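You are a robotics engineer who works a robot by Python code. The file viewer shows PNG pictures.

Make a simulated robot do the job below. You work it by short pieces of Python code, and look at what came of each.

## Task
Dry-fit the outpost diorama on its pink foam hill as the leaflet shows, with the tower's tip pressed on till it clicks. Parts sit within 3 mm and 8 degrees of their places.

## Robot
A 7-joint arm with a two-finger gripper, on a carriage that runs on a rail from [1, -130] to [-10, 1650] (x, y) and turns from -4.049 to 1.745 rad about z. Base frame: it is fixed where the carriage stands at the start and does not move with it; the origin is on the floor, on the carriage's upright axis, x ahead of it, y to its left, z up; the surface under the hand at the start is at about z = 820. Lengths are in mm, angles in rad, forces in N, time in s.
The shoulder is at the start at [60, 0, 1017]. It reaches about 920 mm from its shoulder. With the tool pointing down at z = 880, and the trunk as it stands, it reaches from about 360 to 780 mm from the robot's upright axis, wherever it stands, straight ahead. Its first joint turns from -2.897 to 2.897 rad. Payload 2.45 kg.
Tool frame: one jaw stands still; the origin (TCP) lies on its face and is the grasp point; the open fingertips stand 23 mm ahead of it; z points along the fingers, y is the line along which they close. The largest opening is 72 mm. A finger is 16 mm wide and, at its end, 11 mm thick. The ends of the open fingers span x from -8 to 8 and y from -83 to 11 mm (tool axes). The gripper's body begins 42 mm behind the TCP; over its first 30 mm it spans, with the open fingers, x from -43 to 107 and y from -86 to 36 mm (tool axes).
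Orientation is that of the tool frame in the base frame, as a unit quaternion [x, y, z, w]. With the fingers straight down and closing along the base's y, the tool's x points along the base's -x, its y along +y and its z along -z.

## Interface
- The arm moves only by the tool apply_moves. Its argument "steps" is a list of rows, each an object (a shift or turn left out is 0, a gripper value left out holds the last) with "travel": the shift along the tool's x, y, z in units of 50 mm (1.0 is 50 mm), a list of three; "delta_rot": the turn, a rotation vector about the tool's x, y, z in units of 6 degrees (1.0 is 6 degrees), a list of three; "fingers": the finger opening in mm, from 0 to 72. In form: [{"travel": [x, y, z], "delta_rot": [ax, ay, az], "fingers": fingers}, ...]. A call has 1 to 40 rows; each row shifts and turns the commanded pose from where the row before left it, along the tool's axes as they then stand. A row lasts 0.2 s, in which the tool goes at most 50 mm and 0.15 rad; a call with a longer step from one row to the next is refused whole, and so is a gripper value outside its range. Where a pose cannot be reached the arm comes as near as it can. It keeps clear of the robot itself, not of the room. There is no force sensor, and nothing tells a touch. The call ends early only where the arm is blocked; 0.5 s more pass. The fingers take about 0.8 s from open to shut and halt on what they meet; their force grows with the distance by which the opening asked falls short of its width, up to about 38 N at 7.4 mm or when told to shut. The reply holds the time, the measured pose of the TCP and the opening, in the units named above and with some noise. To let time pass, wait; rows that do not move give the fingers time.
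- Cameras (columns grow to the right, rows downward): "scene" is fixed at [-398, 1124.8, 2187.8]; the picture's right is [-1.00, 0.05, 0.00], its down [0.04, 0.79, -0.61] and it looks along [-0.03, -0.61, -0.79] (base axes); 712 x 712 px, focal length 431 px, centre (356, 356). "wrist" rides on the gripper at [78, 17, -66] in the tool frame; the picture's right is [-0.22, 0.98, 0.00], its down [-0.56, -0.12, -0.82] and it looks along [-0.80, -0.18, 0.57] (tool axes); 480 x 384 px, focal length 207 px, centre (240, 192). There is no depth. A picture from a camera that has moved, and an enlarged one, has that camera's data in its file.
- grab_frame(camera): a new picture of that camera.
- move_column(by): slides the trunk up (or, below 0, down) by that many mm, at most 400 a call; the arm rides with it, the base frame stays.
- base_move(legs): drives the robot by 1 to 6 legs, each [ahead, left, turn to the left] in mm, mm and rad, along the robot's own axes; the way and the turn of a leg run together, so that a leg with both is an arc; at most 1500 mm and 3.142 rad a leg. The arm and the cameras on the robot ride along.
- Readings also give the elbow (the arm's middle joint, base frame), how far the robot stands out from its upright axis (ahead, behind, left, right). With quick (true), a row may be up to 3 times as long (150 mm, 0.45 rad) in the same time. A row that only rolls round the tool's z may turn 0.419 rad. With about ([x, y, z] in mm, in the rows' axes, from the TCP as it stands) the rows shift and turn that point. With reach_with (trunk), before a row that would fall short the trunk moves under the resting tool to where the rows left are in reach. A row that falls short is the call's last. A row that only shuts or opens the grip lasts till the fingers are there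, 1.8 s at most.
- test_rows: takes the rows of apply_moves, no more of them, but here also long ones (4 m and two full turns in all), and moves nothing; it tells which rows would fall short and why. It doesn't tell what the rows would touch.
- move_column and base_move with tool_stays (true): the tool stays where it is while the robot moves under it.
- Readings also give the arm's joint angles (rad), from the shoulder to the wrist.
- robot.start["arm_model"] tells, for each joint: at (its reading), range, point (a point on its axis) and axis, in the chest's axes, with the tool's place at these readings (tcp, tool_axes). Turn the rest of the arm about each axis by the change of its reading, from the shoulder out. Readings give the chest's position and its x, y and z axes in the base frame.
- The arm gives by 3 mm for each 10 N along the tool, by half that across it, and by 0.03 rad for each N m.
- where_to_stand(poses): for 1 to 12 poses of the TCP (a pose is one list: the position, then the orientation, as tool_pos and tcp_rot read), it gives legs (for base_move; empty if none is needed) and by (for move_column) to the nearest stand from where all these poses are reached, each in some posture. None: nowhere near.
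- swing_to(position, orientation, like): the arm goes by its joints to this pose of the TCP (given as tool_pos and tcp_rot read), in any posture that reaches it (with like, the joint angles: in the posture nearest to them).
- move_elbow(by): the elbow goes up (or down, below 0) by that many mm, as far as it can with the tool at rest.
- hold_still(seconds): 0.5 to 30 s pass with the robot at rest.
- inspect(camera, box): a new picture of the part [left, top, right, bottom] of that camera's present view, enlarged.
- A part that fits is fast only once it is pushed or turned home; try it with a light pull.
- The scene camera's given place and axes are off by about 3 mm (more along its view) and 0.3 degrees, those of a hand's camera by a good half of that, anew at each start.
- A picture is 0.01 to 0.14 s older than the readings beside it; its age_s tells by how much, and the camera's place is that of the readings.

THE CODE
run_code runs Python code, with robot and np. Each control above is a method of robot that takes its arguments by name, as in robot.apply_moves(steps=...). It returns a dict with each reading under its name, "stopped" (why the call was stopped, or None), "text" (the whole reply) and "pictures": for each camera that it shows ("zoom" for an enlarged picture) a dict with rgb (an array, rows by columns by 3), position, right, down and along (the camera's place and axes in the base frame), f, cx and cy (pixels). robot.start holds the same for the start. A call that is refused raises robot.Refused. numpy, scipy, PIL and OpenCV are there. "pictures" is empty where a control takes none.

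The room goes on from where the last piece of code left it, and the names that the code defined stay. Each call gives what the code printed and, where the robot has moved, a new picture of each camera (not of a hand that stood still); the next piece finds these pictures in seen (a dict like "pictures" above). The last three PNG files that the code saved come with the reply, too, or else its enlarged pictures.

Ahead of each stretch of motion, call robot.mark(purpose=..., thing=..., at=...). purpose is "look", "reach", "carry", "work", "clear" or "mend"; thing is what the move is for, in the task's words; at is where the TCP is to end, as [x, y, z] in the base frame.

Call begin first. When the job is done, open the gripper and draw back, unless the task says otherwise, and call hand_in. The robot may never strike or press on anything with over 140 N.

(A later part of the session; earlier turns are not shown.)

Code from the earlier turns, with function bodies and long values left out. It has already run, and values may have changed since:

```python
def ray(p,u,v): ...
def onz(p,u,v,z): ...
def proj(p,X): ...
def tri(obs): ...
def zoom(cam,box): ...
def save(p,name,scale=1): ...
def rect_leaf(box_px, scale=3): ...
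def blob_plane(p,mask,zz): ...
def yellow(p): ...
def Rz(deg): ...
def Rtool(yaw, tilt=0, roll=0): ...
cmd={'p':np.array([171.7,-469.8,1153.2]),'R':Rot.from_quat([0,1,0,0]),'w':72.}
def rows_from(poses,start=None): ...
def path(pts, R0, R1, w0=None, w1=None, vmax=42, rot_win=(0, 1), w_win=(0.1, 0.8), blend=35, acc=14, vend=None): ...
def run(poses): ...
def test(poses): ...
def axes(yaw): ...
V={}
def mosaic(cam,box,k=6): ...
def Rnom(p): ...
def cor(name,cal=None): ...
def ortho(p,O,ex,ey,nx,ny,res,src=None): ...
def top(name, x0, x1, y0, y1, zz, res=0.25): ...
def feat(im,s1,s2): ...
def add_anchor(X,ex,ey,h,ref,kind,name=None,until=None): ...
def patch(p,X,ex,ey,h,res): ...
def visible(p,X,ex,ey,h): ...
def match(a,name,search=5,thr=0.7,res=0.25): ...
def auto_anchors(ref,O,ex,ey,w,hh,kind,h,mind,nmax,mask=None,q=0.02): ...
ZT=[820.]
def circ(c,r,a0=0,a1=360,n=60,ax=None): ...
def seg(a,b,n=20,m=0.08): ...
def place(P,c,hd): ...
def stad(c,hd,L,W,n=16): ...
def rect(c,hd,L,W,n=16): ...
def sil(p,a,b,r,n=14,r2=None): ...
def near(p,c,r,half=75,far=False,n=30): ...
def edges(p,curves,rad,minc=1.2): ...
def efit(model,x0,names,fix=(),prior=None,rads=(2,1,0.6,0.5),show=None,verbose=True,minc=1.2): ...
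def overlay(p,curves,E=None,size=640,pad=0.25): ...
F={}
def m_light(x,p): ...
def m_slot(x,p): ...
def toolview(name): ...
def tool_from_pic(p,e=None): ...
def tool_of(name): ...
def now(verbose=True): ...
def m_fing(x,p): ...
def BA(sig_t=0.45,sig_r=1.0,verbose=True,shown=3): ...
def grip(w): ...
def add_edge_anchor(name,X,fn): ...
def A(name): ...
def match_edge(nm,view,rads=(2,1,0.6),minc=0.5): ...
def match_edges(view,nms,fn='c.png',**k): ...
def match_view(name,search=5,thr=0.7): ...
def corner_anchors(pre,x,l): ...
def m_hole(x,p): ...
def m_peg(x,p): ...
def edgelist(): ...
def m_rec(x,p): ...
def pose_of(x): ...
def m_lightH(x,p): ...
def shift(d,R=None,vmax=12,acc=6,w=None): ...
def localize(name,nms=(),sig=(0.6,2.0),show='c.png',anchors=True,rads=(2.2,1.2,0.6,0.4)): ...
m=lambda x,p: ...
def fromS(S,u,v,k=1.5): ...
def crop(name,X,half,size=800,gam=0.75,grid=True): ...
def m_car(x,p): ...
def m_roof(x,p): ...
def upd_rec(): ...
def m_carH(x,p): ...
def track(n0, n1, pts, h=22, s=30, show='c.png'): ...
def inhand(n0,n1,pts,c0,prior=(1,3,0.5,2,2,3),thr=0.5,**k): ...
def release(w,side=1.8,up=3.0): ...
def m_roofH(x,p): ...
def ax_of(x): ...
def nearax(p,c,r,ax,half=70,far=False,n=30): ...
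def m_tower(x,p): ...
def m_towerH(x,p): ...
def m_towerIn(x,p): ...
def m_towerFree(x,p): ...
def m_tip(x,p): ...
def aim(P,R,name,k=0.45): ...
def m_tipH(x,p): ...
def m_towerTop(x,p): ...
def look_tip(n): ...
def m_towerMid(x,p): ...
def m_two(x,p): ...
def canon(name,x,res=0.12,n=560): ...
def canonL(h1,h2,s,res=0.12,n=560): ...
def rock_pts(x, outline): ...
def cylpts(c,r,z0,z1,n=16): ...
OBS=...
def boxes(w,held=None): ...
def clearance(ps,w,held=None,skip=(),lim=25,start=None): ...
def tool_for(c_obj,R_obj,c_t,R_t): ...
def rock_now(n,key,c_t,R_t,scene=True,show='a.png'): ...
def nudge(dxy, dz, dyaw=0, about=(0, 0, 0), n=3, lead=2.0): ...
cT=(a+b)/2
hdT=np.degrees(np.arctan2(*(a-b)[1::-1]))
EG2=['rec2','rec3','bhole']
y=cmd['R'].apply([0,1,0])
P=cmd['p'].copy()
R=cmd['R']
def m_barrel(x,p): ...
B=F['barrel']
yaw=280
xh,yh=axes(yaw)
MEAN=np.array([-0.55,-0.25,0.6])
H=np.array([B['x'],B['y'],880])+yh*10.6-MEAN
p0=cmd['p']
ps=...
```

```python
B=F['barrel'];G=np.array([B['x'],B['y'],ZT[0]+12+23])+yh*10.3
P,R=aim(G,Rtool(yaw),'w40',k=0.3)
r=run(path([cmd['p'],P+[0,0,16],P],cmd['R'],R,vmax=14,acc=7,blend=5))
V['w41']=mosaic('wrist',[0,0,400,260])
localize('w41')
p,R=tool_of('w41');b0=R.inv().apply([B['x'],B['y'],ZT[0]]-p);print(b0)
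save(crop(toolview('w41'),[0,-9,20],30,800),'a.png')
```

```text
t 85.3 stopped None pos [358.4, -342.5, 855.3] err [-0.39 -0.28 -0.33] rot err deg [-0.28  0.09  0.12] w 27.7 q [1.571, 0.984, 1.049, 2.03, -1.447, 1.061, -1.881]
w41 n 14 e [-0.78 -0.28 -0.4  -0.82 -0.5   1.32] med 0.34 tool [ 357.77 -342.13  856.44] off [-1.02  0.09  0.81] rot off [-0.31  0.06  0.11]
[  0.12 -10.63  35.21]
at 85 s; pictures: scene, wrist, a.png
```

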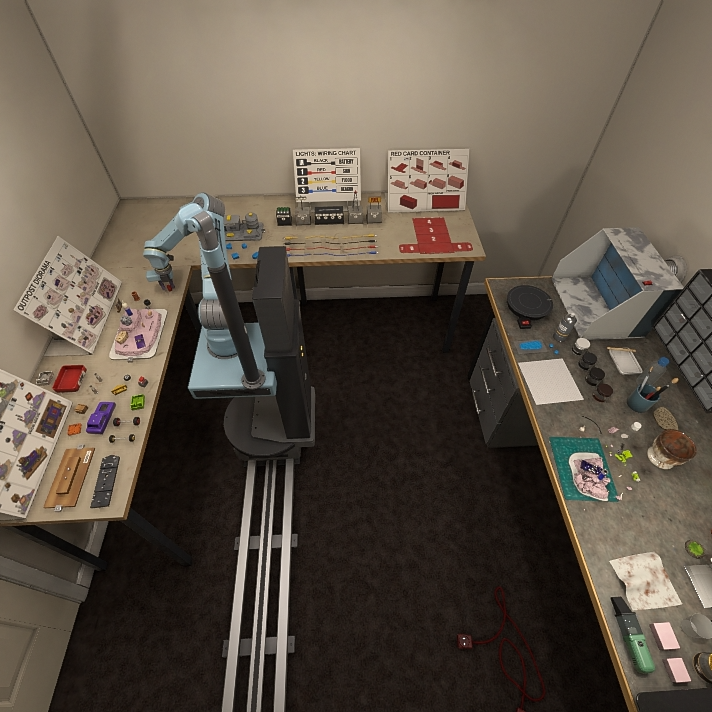

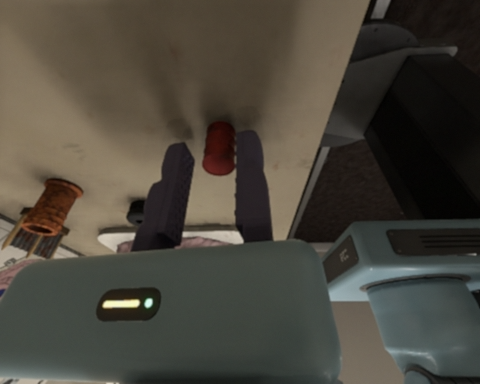

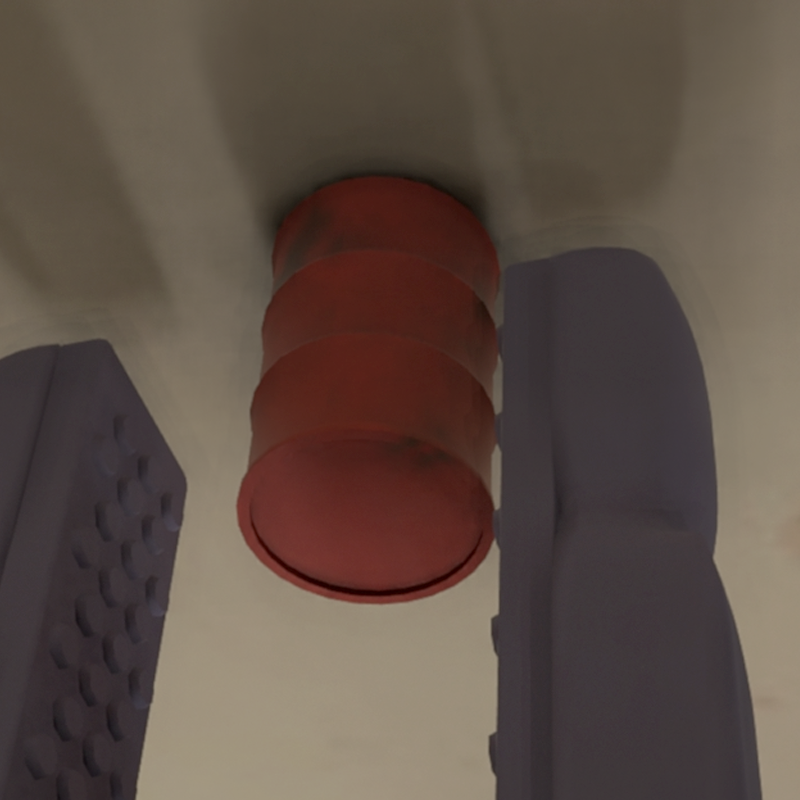

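```python
P=cmd['p']+cmd['R'].apply([0,-1.2,0])
r=run([(P,cmd['R'],20.5)]);grip(14)
def m_barrelH(x,p):
    x=dict(B,**x);c=np.array([x['x'],x['y'],x['z']]);up=ax_of(x)
    if p['cam']=='wrist': return [nearax(p,c+up*x['h'],x['r'],up,55,far=True),nearax(p,c+up*0.2,x['r'],up,70),sil(p,c+up*1,c+up*7,x['rb'],8)[0]]
    return [nearax(p,c+up*0.2,x['r'],up,70)]+sil(p,c+up*1.5,c+up*7,x['rb'],8)
hole=A('bhole')['X'].copy();print(hole)
H=np.array([hole[0],hole[1],855.5+35.2])+yh*8.4-MEAN
robot.mark(purpose='carry',thing="red barrel (leaflet step 8)",at=[H[0],H[1],879])
p0=cmd['p']
ps=path([p0,[p0[0],p0[1],940],[395,-120,955],[H[0],H[1],950],H],cmd['R'],Rtool(yaw),blend=[50,60,32],vmax=38)
clearance(ps+[(H-[0,0,12],Rtool(yaw))],17,([-9,-18,8],[9,1,35.5]),skip=['barrel']);test(ps)
```

```text
t 85.8 stopped None pos [360.9, -342.9, 855.9] err [ 0.93 -0.89  0.27] rot err deg [-0.28  0.09  0.12] w 20.9 q [1.569, 0.984, 1.047, 2.026, -1.447, 1.061, -1.881]
grip 16.9 None t 86.6
[460.79   5.4  850.01]
{('car', 'fix'): 16.6, ('tan', 'fix'): 19.7, ('tan', 'mov'): 6.9, ('tan', 'held'): 8.6}
every row is in reach
at 87 s; pictures: scene, wrist
```

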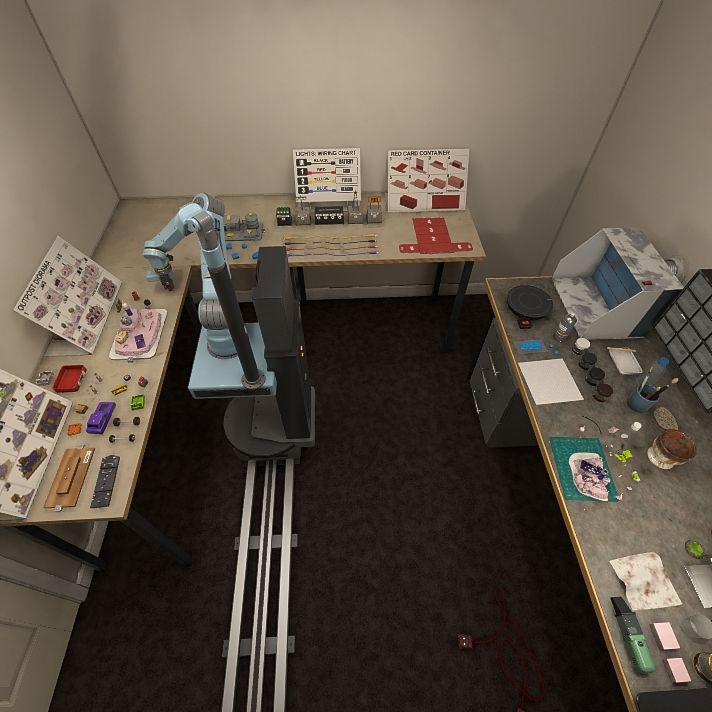

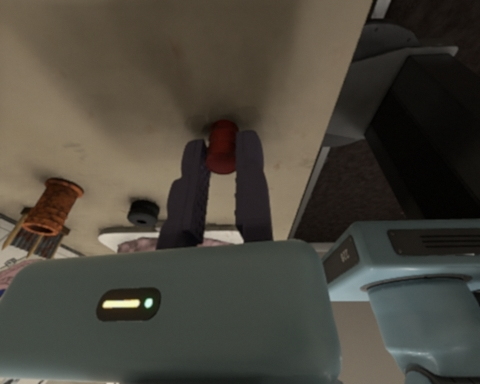

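```python
r=run(ps)
V['w42']=mosaic('wrist',[0,0,480,260]);V['s42']=mosaic('scene',[95,280,195,380])
save(V['w42'],'b.png',0.6)
localize('w42',['rec2','rec3'],show=None)
p,R=tool_of('w42');c=p+R.apply([0.1,-8.4,35.2]);print(c)
x=efit(m_barrelH,dict(x=c[0],y=c[1],z=c[2],rx=0,ry=0),['w42','s42'],prior={'rx':1.5,'ry':1.5},rads=(0.8,0.5,0.35),show='a.png',minc=0.6)
bar_t=R.inv().apply(pose_of(x)[0]-p);print(bar_t)
y=efit(lambda x,p:[near(p,np.array([x['x'],x['y'],850.]),9.44,60)],dict(x=hole[0],y=hole[1]),['w42','s42'],rads=(0.7,0.4),minc=0.4)
```

```text
t 90.4 stopped None pos [453.8, 4.1, 892.5] err [ 0.73 -0.09  2.4 ] rot err deg [-0.09  0.07  0.3 ] w 16.9 q [0.805, 0.845, 1.124, 2.225, -1.381, 0.993, -0.941]
w42 n 15 e [ 1.3  -0.19 -0.91 -0.8   2.33  1.  ] med 0.38 tool [452.91   4.84 891.1 ] off [-0.16  0.65  1.  ] rot off [-0.13  0.15  0.37]
[461.1    6.17 855.87]
x=461.23(0.13) y=4.76(0.15) z=855.91(0.17) rx=-7.58(1.15) ry=0.97(0.76) | n 119 med 0.62
[ 1.51 -8.27 35.16]
x=461.01(0.08) y=5.60(0.06) | n 62 med 0.58
at 90 s; pictures: scene, wrist, b.png, a.png
```

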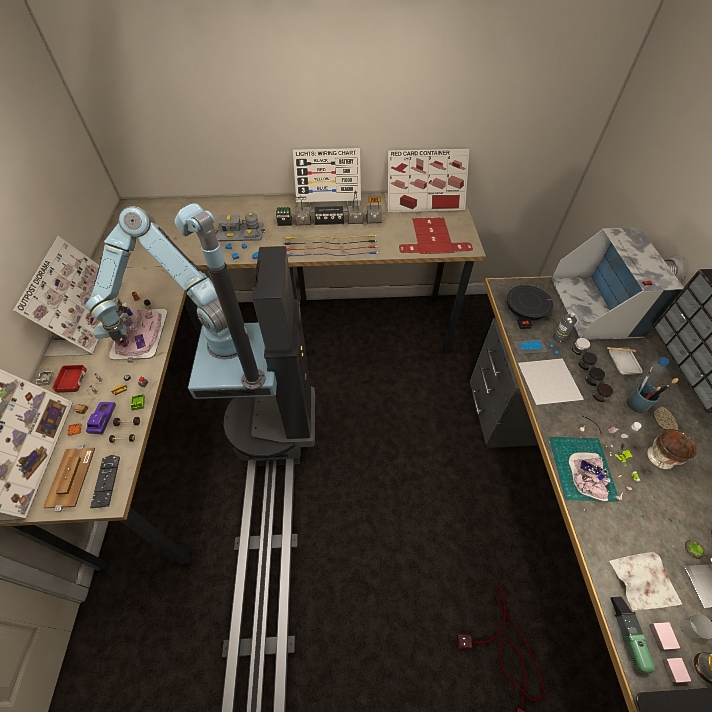

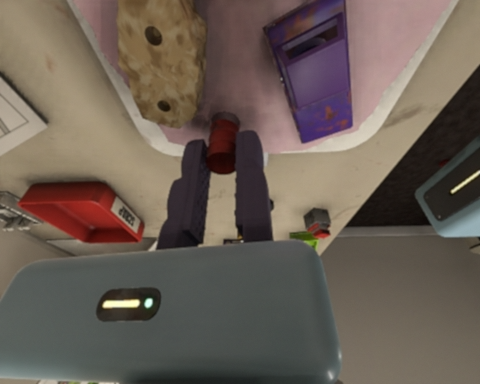

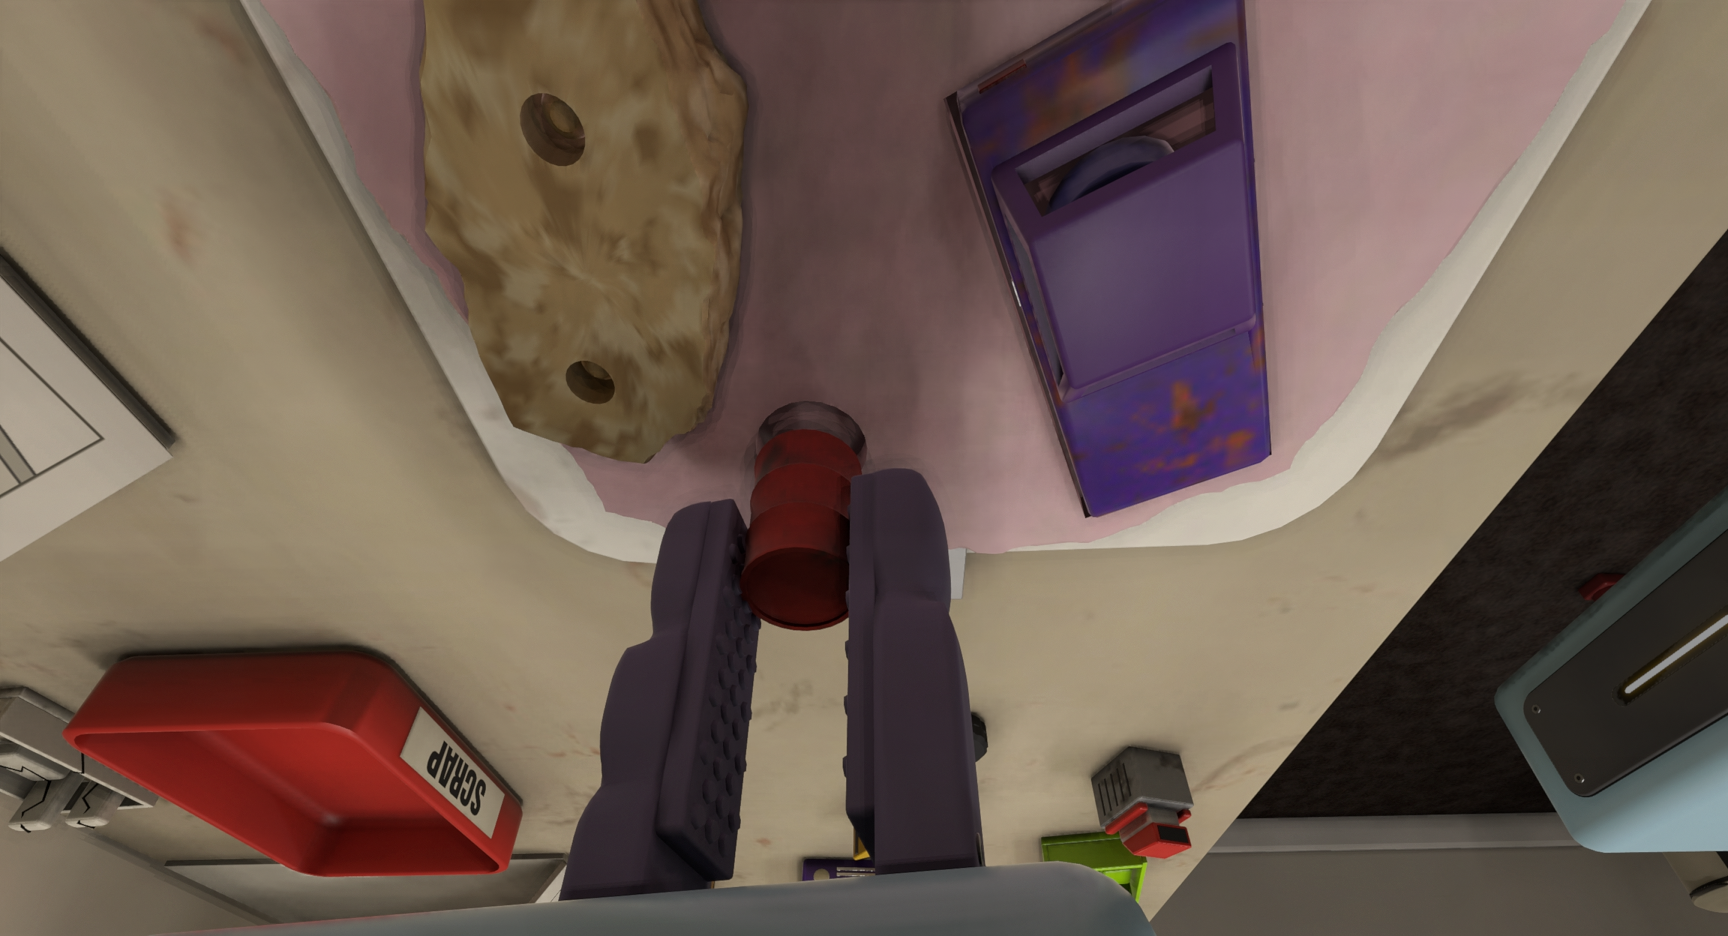

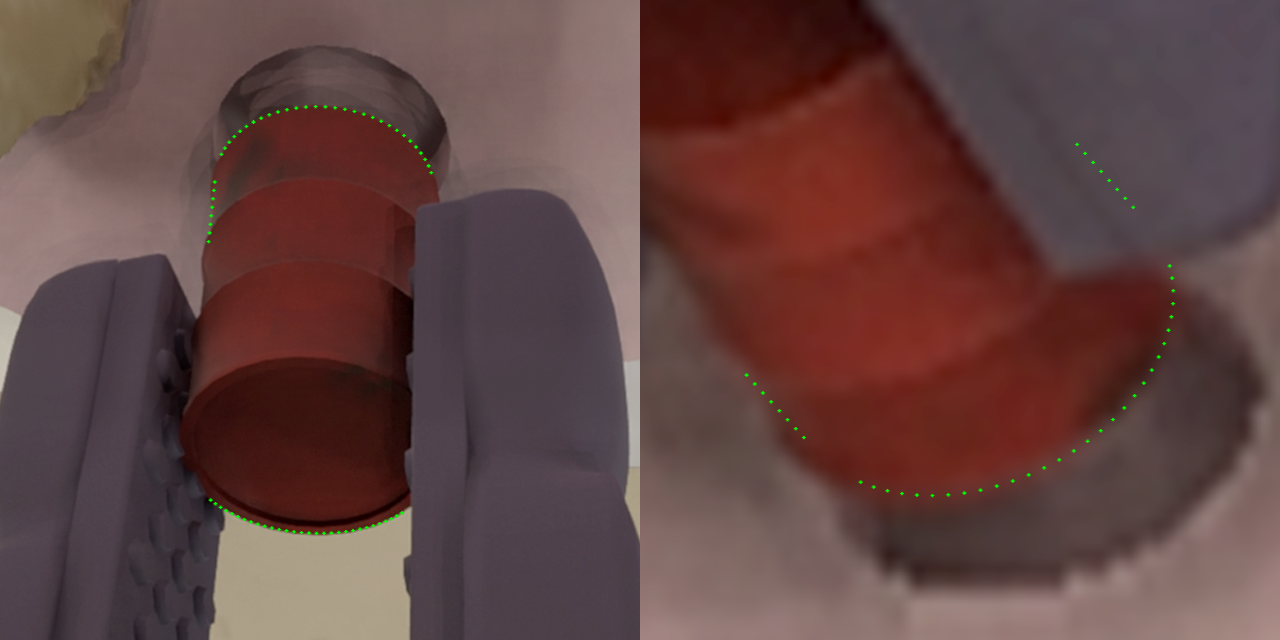

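```python
save(np.hstack([crop(toolview(n),[0,-9,20],30,800)['rgb'] for n in['w41','w42']]),'a.png')
def m_barrelW(x,p):
    x=dict(B,**x);c=np.array([x['x'],x['y'],x['z']]);up=ax_of(x)
    o=[nearax(p,c+up*x['h'],x['r'],up,55,far=True),nearax(p,c+up*x['h'],x['r'],up,55),nearax(p,c+up*0.2,x['r'],up,70),nearax(p,c+up*x['k1'],x['rk'],up,55),nearax(p,c+up*x['k2'],x['rk'],up,55)]
    return o if p['cam']=='wrist' else [o[1][:20],o[2][:24],o[3][:20],o[4][:20]]
BB=efit(m_barrelW,dict(B,k1=9,k2=17.5,rk=9),['w41','w40','w21','w14'],fix=['z','rb'],rads=(0.8,0.5,0.3),minc=0.4);B=BB
x=efit(m_barrelW,dict(x=c[0],y=c[1],z=c[2],rx=0,ry=0),['w42'],prior={'rx':3,'ry':3,'z':0.3},rads=(1.2,0.7,0.35),minc=0.4)
x=efit(m_barrelW,x,['w42','s42'],prior={'rx':3,'ry':3},rads=(0.7,0.5,0.35),minc=0.4,show='b.png')
print(R.inv().apply(pose_of(x)[0]-p))
```

```text
x=368.24(0.03) y=-340.39(0.05) h=26.51(0.06) r=8.52(0.03) k1=9.21(0.09) k2=17.84(0.08) rk=8.86(0.07) | n 600 med 0.68
x=461.07(0.12) y=3.90(0.16) z=858.33(0.19) rx=1.10(0.20) ry=-0.30(0.33) | n 155 med 0.25
x=461.08(0.13) y=3.98(0.12) z=858.24(0.13) rx=1.08(0.19) ry=-0.32(0.34) | n 229 med 0.42
[ 2.26 -7.98 32.84]
at 90 s; pictures: a.png, b.png
```

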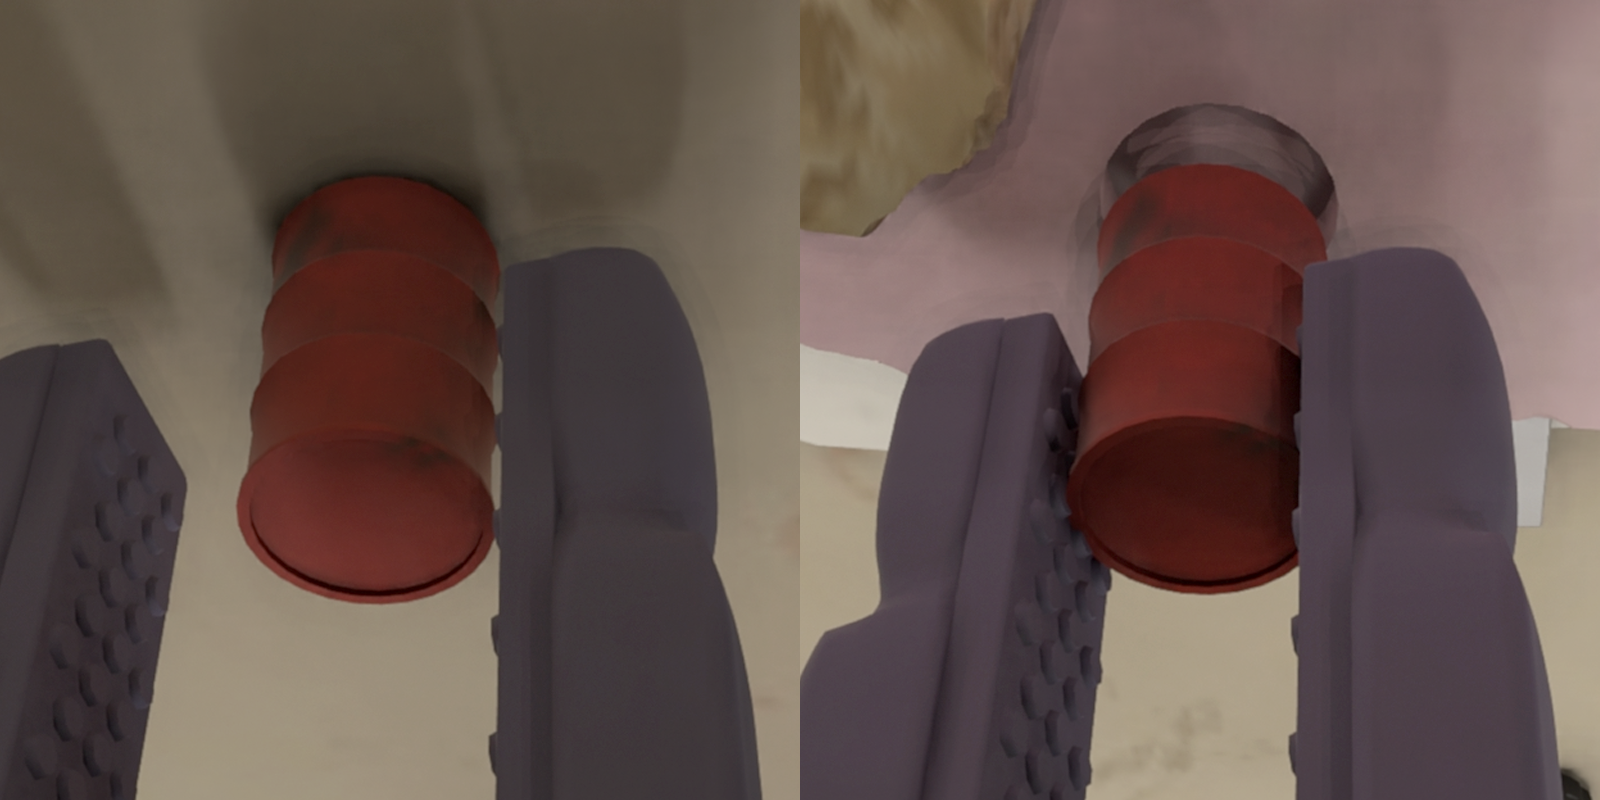

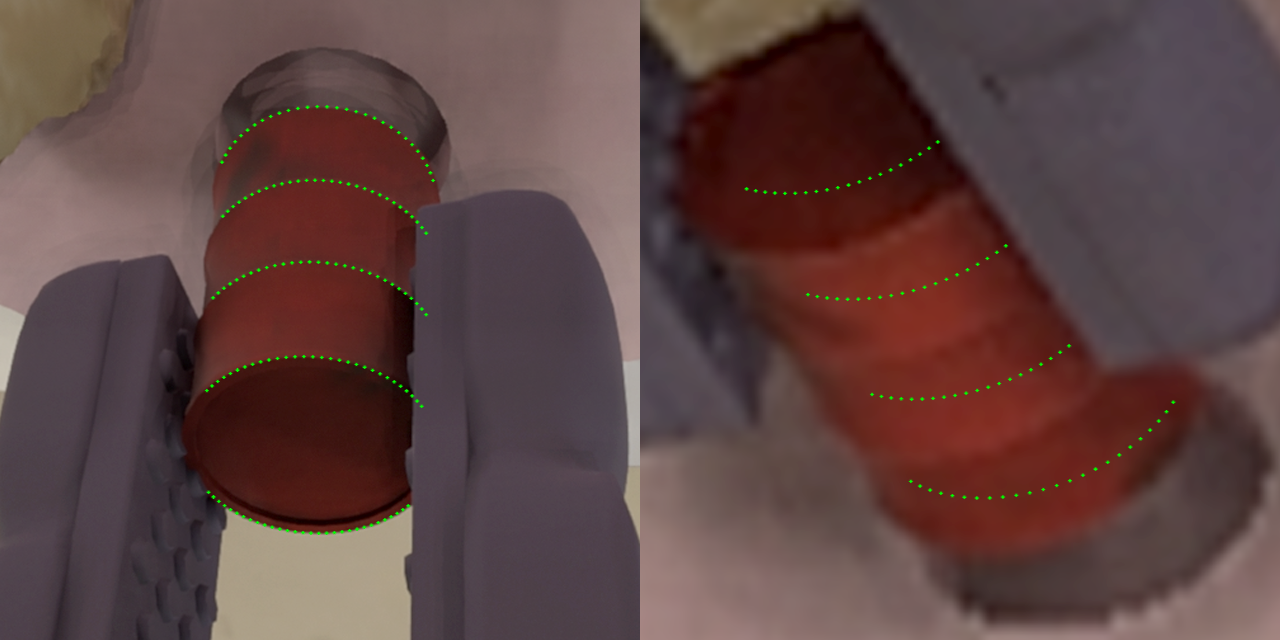

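```python
x=efit(m_barrelW,dict(x=c[0],y=c[1],z=c[2],rx=0,ry=0),['w42'],fix=['z'],prior={'rx':3,'ry':3},rads=(1.0,0.6,0.35),minc=0.4)
x=efit(m_barrelW,x,['w42','s42'],prior={'rx':3,'ry':3},rads=(0.9,0.6,0.4),minc=0.4,show='b.png')
bar_t=R.inv().apply(pose_of(x)[0]-p);print(bar_t)
```

```text
x=461.32(0.13) y=5.48(0.08) rx=-0.13(0.20) ry=-0.07(0.35) | n 153 med 0.36
x=461.41(0.14) y=5.67(0.10) z=855.66(0.10) rx=-0.11(0.21) ry=-0.20(0.37) | n 239 med 0.68
[ 0.65 -8.61 35.41]
at 90 s; pictures: b.png
```

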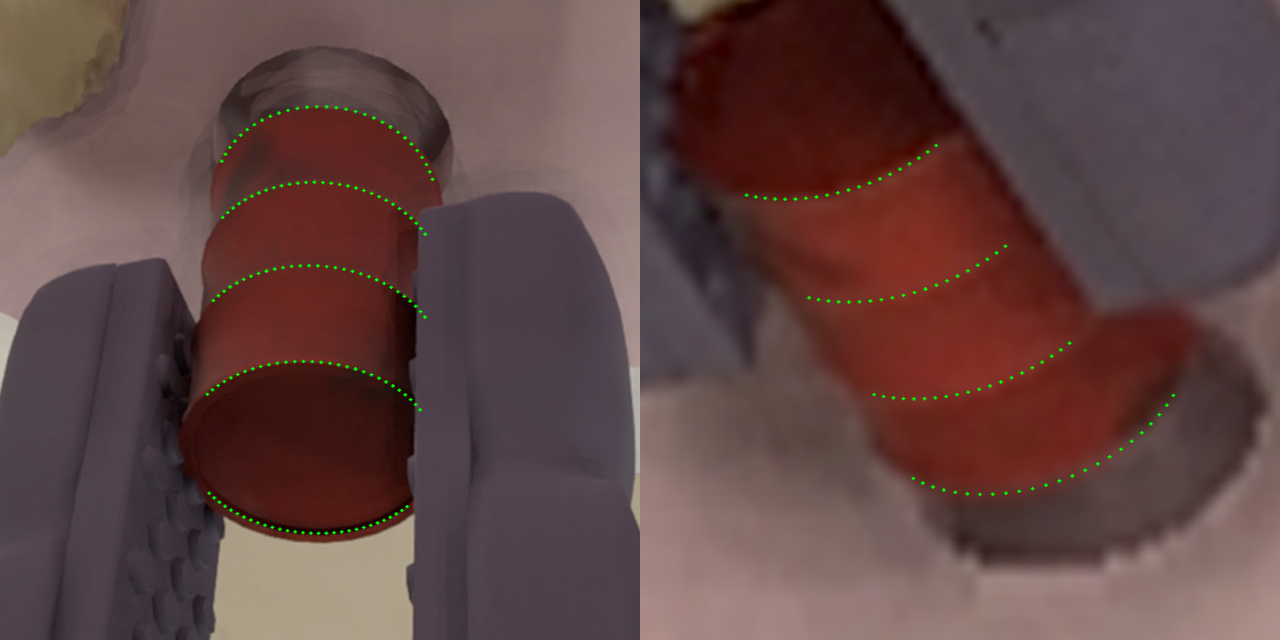

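```python
nudge([-0.2,0.5],-4.6,0)
V['w43']=mosaic('wrist',[0,0,480,260]);V['s43']=mosaic('scene',[95,280,195,380])
localize('w43',['rec3'],show=None)
p,R=tool_of('w43');c=p+R.apply(bar_t);print(c)
y=efit(lambda x,p:[near(p,np.array([x['x'],x['y'],850.]),9.44,60)],dict(x=hole[0],y=hole[1]),['w43'],rads=(0.5,0.3),minc=0.4)
save(np.hstack([crop(n,[460.9,5.5,851],20,700)['rgb'] for n in['w43','s43']]),'a.png')
```

```text
t 91.3 stopped None pos [453.6, 4.8, 885.4] err [ 0.73  0.11 -0.1 ] rot err deg [-0.01  0.16  0.3 ] w 16.9 q [0.799, 0.852, 1.114, 2.229, -1.391, 0.984, -0.929]
w43 n 12 e [-0.39 -0.51  0.05 -1.63  1.38  0.77] med 0.27 tool [452.42   4.47 886.41] off [-0.45 -0.22  0.91] rot off [-0.09  0.23  0.37]
[460.86   5.33 850.97]
x=461.10(0.08) y=5.42(0.06) | n 32 med 0.25
at 91 s; pictures: scene, wrist, a.png
```

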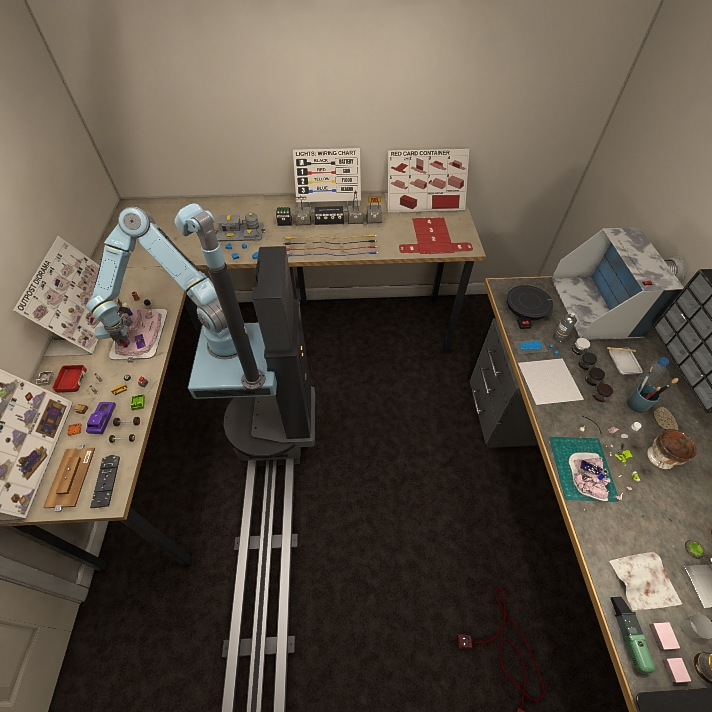

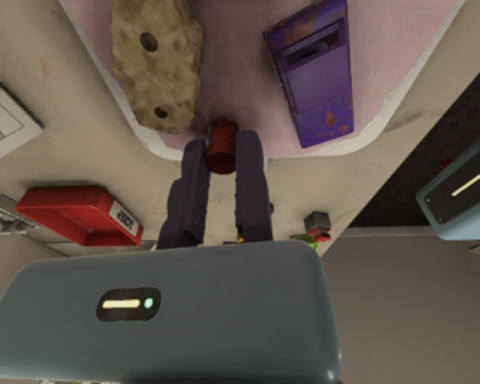

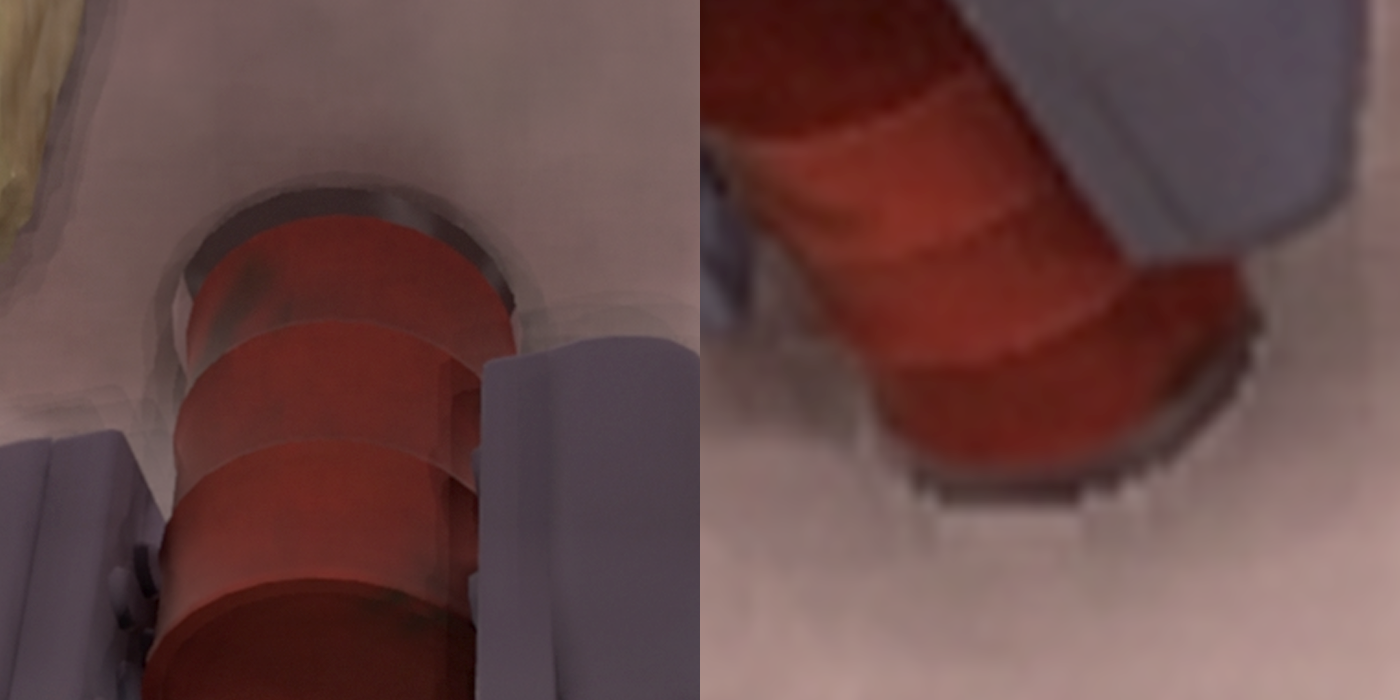

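```python
shift([0.2,0.1,-7.5],vmax=3.2,acc=3)
robot.mark(purpose='clear',thing="red barrel (leaflet step 8)",at=(cmd['p']+[-3,-0.5,16]).tolist())
y=cmd['R'].apply([0,1,0]);P=cmd['p'].copy();R=cmd['R']
r=run([(P+[0,0,0.3],R,25),(P+y*1.2+[0,0,0.6],R,25),(P+y*2.6+[0,0,2],R,25),(P+y*3+[0,0,8],R,25),(P+y*3+[0,0,17],R,25)])
V['w44']=mosaic('wrist',[0,0,480,260]);V['s44']=mosaic('scene',[95,265,200,375])
localize('w44',['rec3'],show=None)
def m_barrelIn(x,p):
    o=m_barrelW(x,p);return [o[0],o[1],o[3],o[4]] if p['cam']=='wrist' else [o[0],o[2],o[3]]
x=efit(m_barrelIn,dict(x=461,y=5.4,z=844,rx=0,ry=0),['w44','s44'],prior={'rx':2,'ry':2},rads=(1.2,0.8,0.5,0.35),minc=0.4,show='a.png')
def m_tyre(x,p):
    c=np.array([x['x'],x['y'],x['z']]);up=ax_of(x)
    return [circ(c+up*x['h'],x['ri'],0,350,30,up),nearax(p,c+up*(x['h']-1.2),x['r']-0.4,up,70,far=True),nearax(p,c+up*1.0,x['r']-0.3,up,60)]+sil(p,c+up*2,c+up*6,x['r'],6)+sil(p,c+up*11,c+up*15,x['r'],6)
F['tyre']=efit(m_tyre,dict(x=449.8,y=-258,z=ZT[0],h=16.8,ri=4.3,r=12.5),['s0','w0','w1','w2'],fix=['z'],rads=(1.2,0.8,0.5,0.35),show='b.png',minc=0.5)
```

```text
t 92.3 stopped None pos [455.4, 4.9, 879.2] err [2.33 0.11 1.2 ] rot err deg [ 0.    0.   -0.34] w 16.9 q [0.787, 0.862, 1.094, 2.232, -1.408, 0.97, -0.899]
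t 93.9 stopped None pos [450.5, 2.7, 896.0] err [ 0.38 -1.57  1.  ] rot err deg [ 0.01 -0.16 -0.34] w 25.0 q [0.817, 0.826, 1.133, 2.236, -1.361, 0.986, -0.941]
w44 n 12 e [ 0.08  0.32 -0.09 -0.27  3.15  3.3 ] med 0.44 tool [449.73   3.72 896.93] off [-0.39 -0.55  1.93] rot off [-0.05  0.08 -0.1 ]
x=461.68(0.19) y=5.29(0.15) z=843.82(0.09) rx=-0.16(0.33) ry=0.34(0.50) | n 185 med 0.57
x=449.55(0.05) y=-258.03(0.04) h=16.77(0.06) ri=4.33(0.04) r=12.73(0.04) | n 459 med 0.76
at 94 s; pictures: scene, wrist, a.png
```

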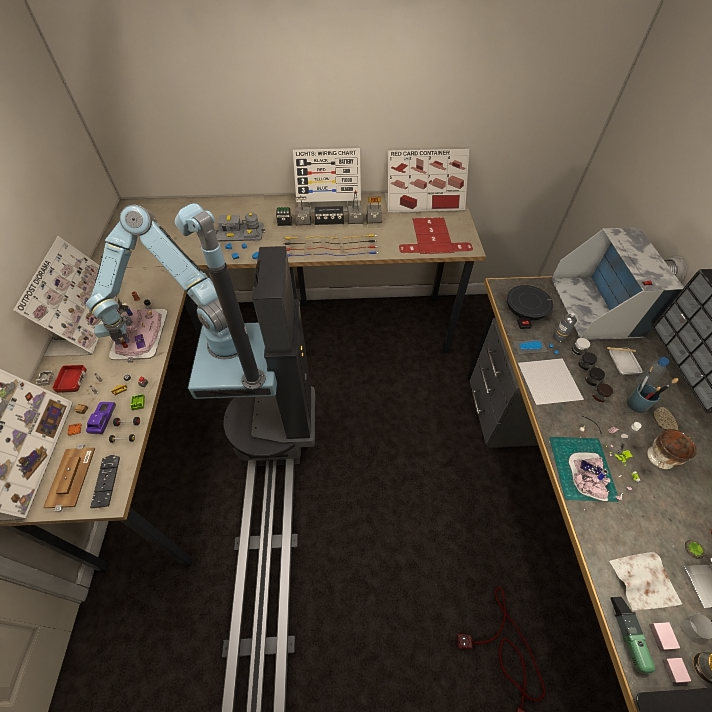

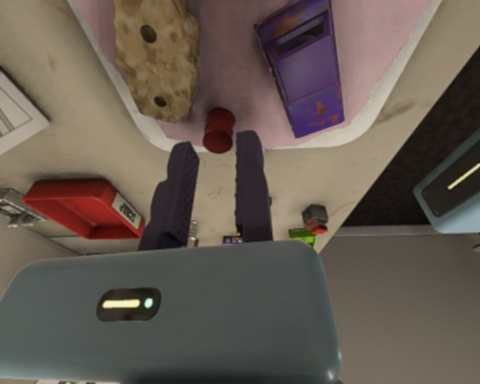

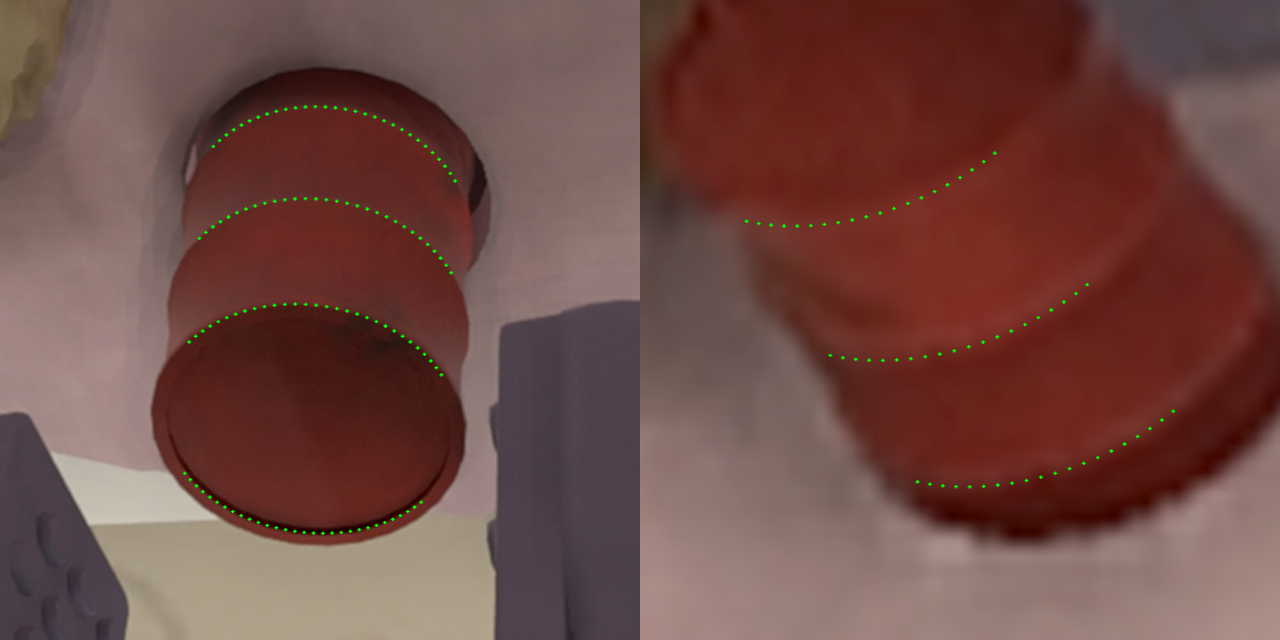

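```python
OBS['barrel']=cylpts([461.5,5.3],9,850,870.5)
OBS['clamp']=np.array([[a,b,832] for a in np.arange(431,452,2) for b in np.arange(-232,-212,2)])
OBS['hill']=np.array([[a,b,850] for a in np.arange(368,512,3) for b in np.arange(-207,30,3)])
Y=F['tyre'];yaw=245;xh,yh=axes(yaw)
H=np.array([Y['x'],Y['y'],874])+yh*14.6-MEAN
robot.mark(purpose='reach',thing="black tyre (leaflet step 9)",at=[H[0],H[1],849])
p0=cmd['p']
ps=path([p0,[p0[0],p0[1],945],[388,-105,955],[392,-195,950],[H[0],H[1],925],H],cmd['R'],Rtool(yaw),blend=[32,50,40,32],rot_win=(0.15,0.85),vmax=36,w1=36,w_win=(0.55,1))
clearance(ps+[(H-[0,0,25],Rtool(yaw))],25,skip=['tyre']);test(ps)
```

```text
{('tower', 'mov'): 24.4, ('pipe', 'mov'): 14.3, ('barrel', 'fix'): 4.9, ('barrel', 'mov'): 6.4, ('car', 'fix'): 17.8, ('tan', 'fix'): 22.9, ('tan', 'mov'): 9.5, ('clamp', 'fix'): 7.3, ('hill', 'fix'): 24.7, ('hill', 'mov'): 24.7}
every row is in reach
at 94 s; pictures: scene, wrist
```

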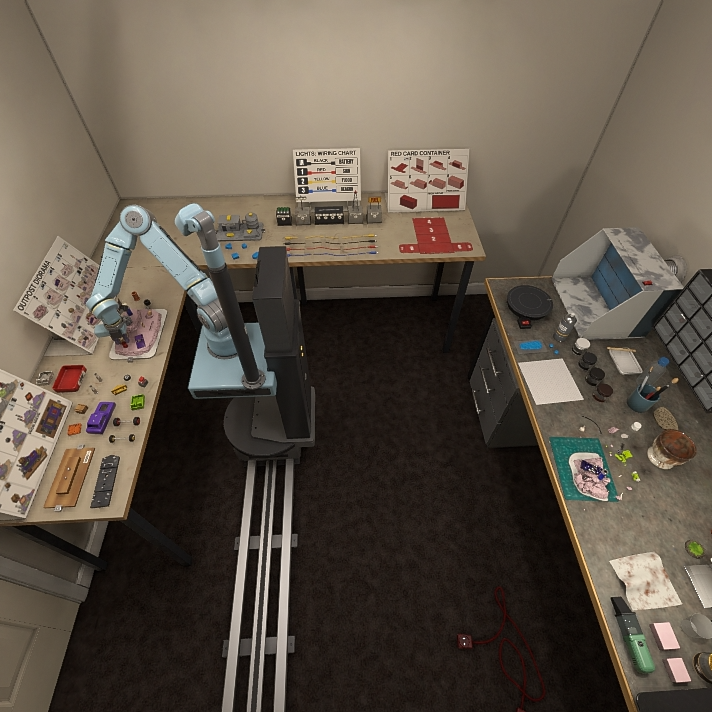

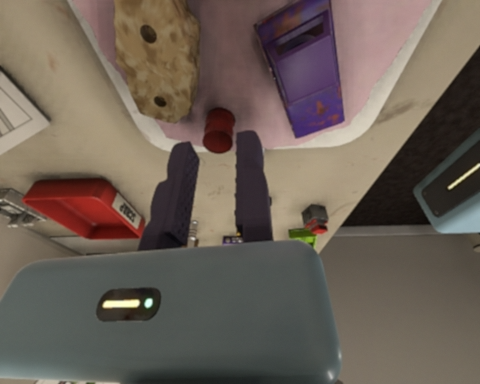

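```python
r=run(ps)
V['w45']=mosaic('wrist',[0,0,480,260]);save(V['w45'],'a.png',0.6)
localize('w45')
F['tyre']=efit(m_tyre,dict(Y),['s0','w2','w45'],fix=['z'],rads=(0.6,0.4,0.3),show='b.png',minc=0.5)
```

```text
t 97.0 stopped None pos [437.2, -251.8, 874.1] err [ 0.33 -0.19  0.7 ] rot err deg [-0.1  -0.06 -0.07] w 35.7 q [1.279, 0.892, 0.993, 2.028, -1.318, 0.995, -1.054]
w45 n 27 e [-0.65  0.1  -0.1   0.78  0.13  0.57] med 0.29 tool [ 437.14 -252.24  874.95] off [ 0.27 -0.63  1.55] rot off [-0.24 -0.02 -0.09]
x=449.52(0.05) y=-258.07(0.05) h=16.81(0.07) ri=4.40(0.04) r=12.83(0.05) | n 343 med 0.78
at 97 s; pictures: scene, wrist, a.png, b.png
```

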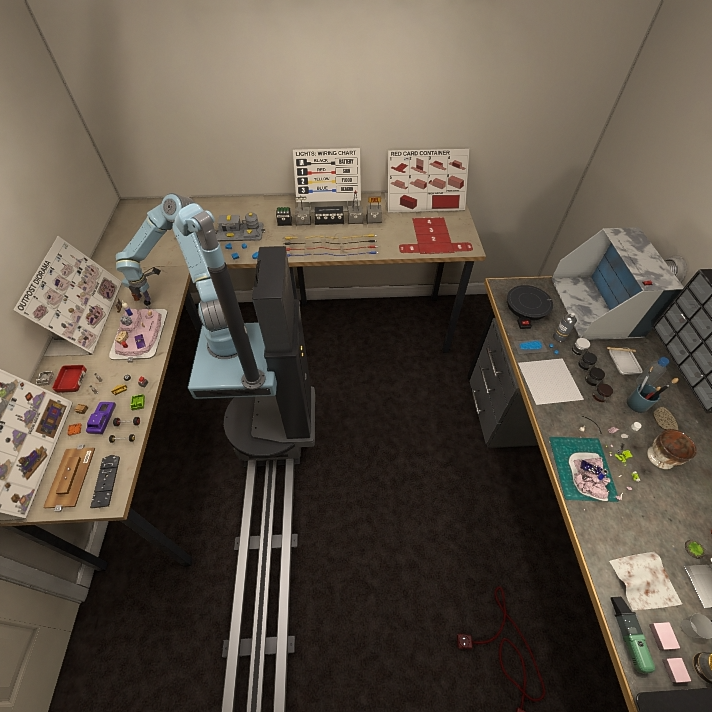

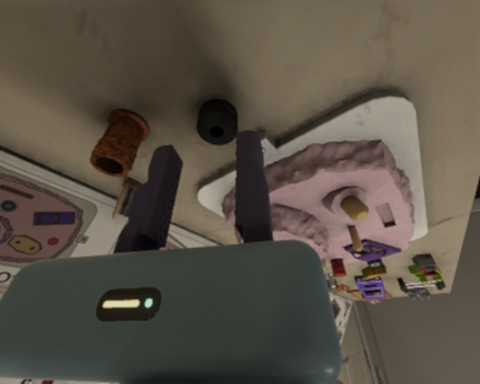

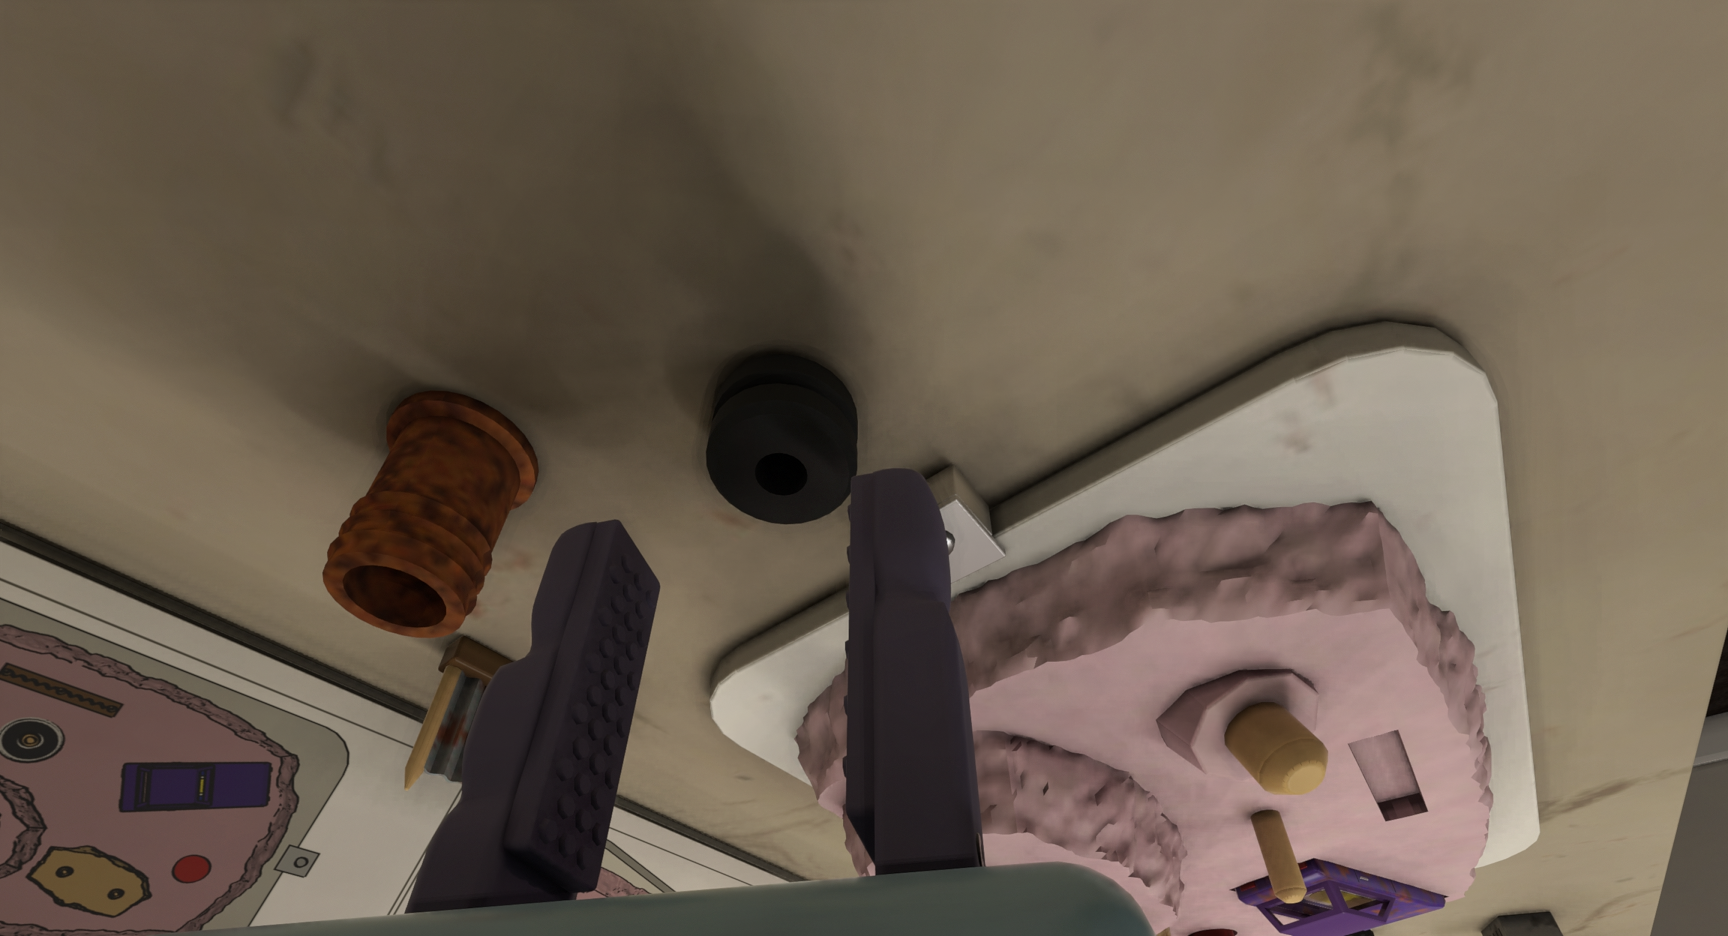

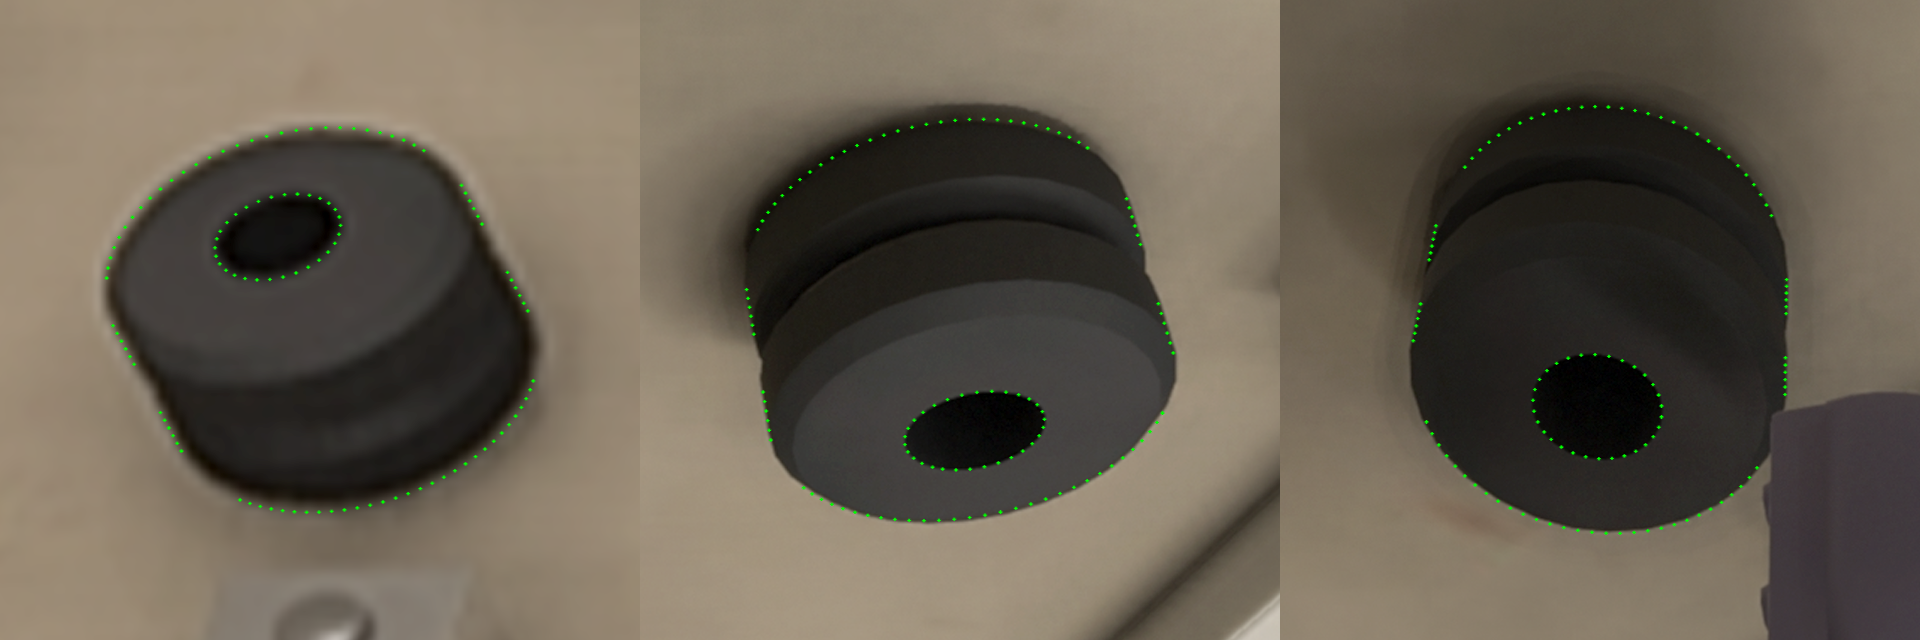

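```python
Y=F['tyre'];G=np.array([Y['x'],Y['y'],ZT[0]+3.2+23])+yh*14.3
P,R=aim(G,Rtool(yaw),'w45',k=0.3)
r=run(path([cmd['p'],P+[0,0,16],P],cmd['R'],R,vmax=14,acc=7,blend=5))
V['w46']=mosaic('wrist',[0,0,480,260])
localize('w46')
p,R=tool_of('w46');y0=R.inv().apply([Y['x'],Y['y'],ZT[0]]-p);print(y0)
save(crop(toolview('w46'),[0,-13,20],32,800),'a.png')
```

```text
t 98.1 stopped None pos [437.5, -252.5, 846.5] err [ 0.64 -0.83 -0.03] rot err deg [ 0.17 -0.03 -0.25] w 35.7 q [1.264, 0.951, 0.96, 2.032, -1.381, 0.963, -0.998]
w46 n 17 e [ 0.7   0.06 -0.39 -0.12  0.51 -0.41] med 0.44 tool [ 436.97 -252.34  847.84] off [ 0.11 -0.68  1.3 ] rot off [ 0.02 -0.06 -0.23]
[ -0.02 -13.83  26.6 ]
at 98 s; pictures: scene, wrist, a.png
```

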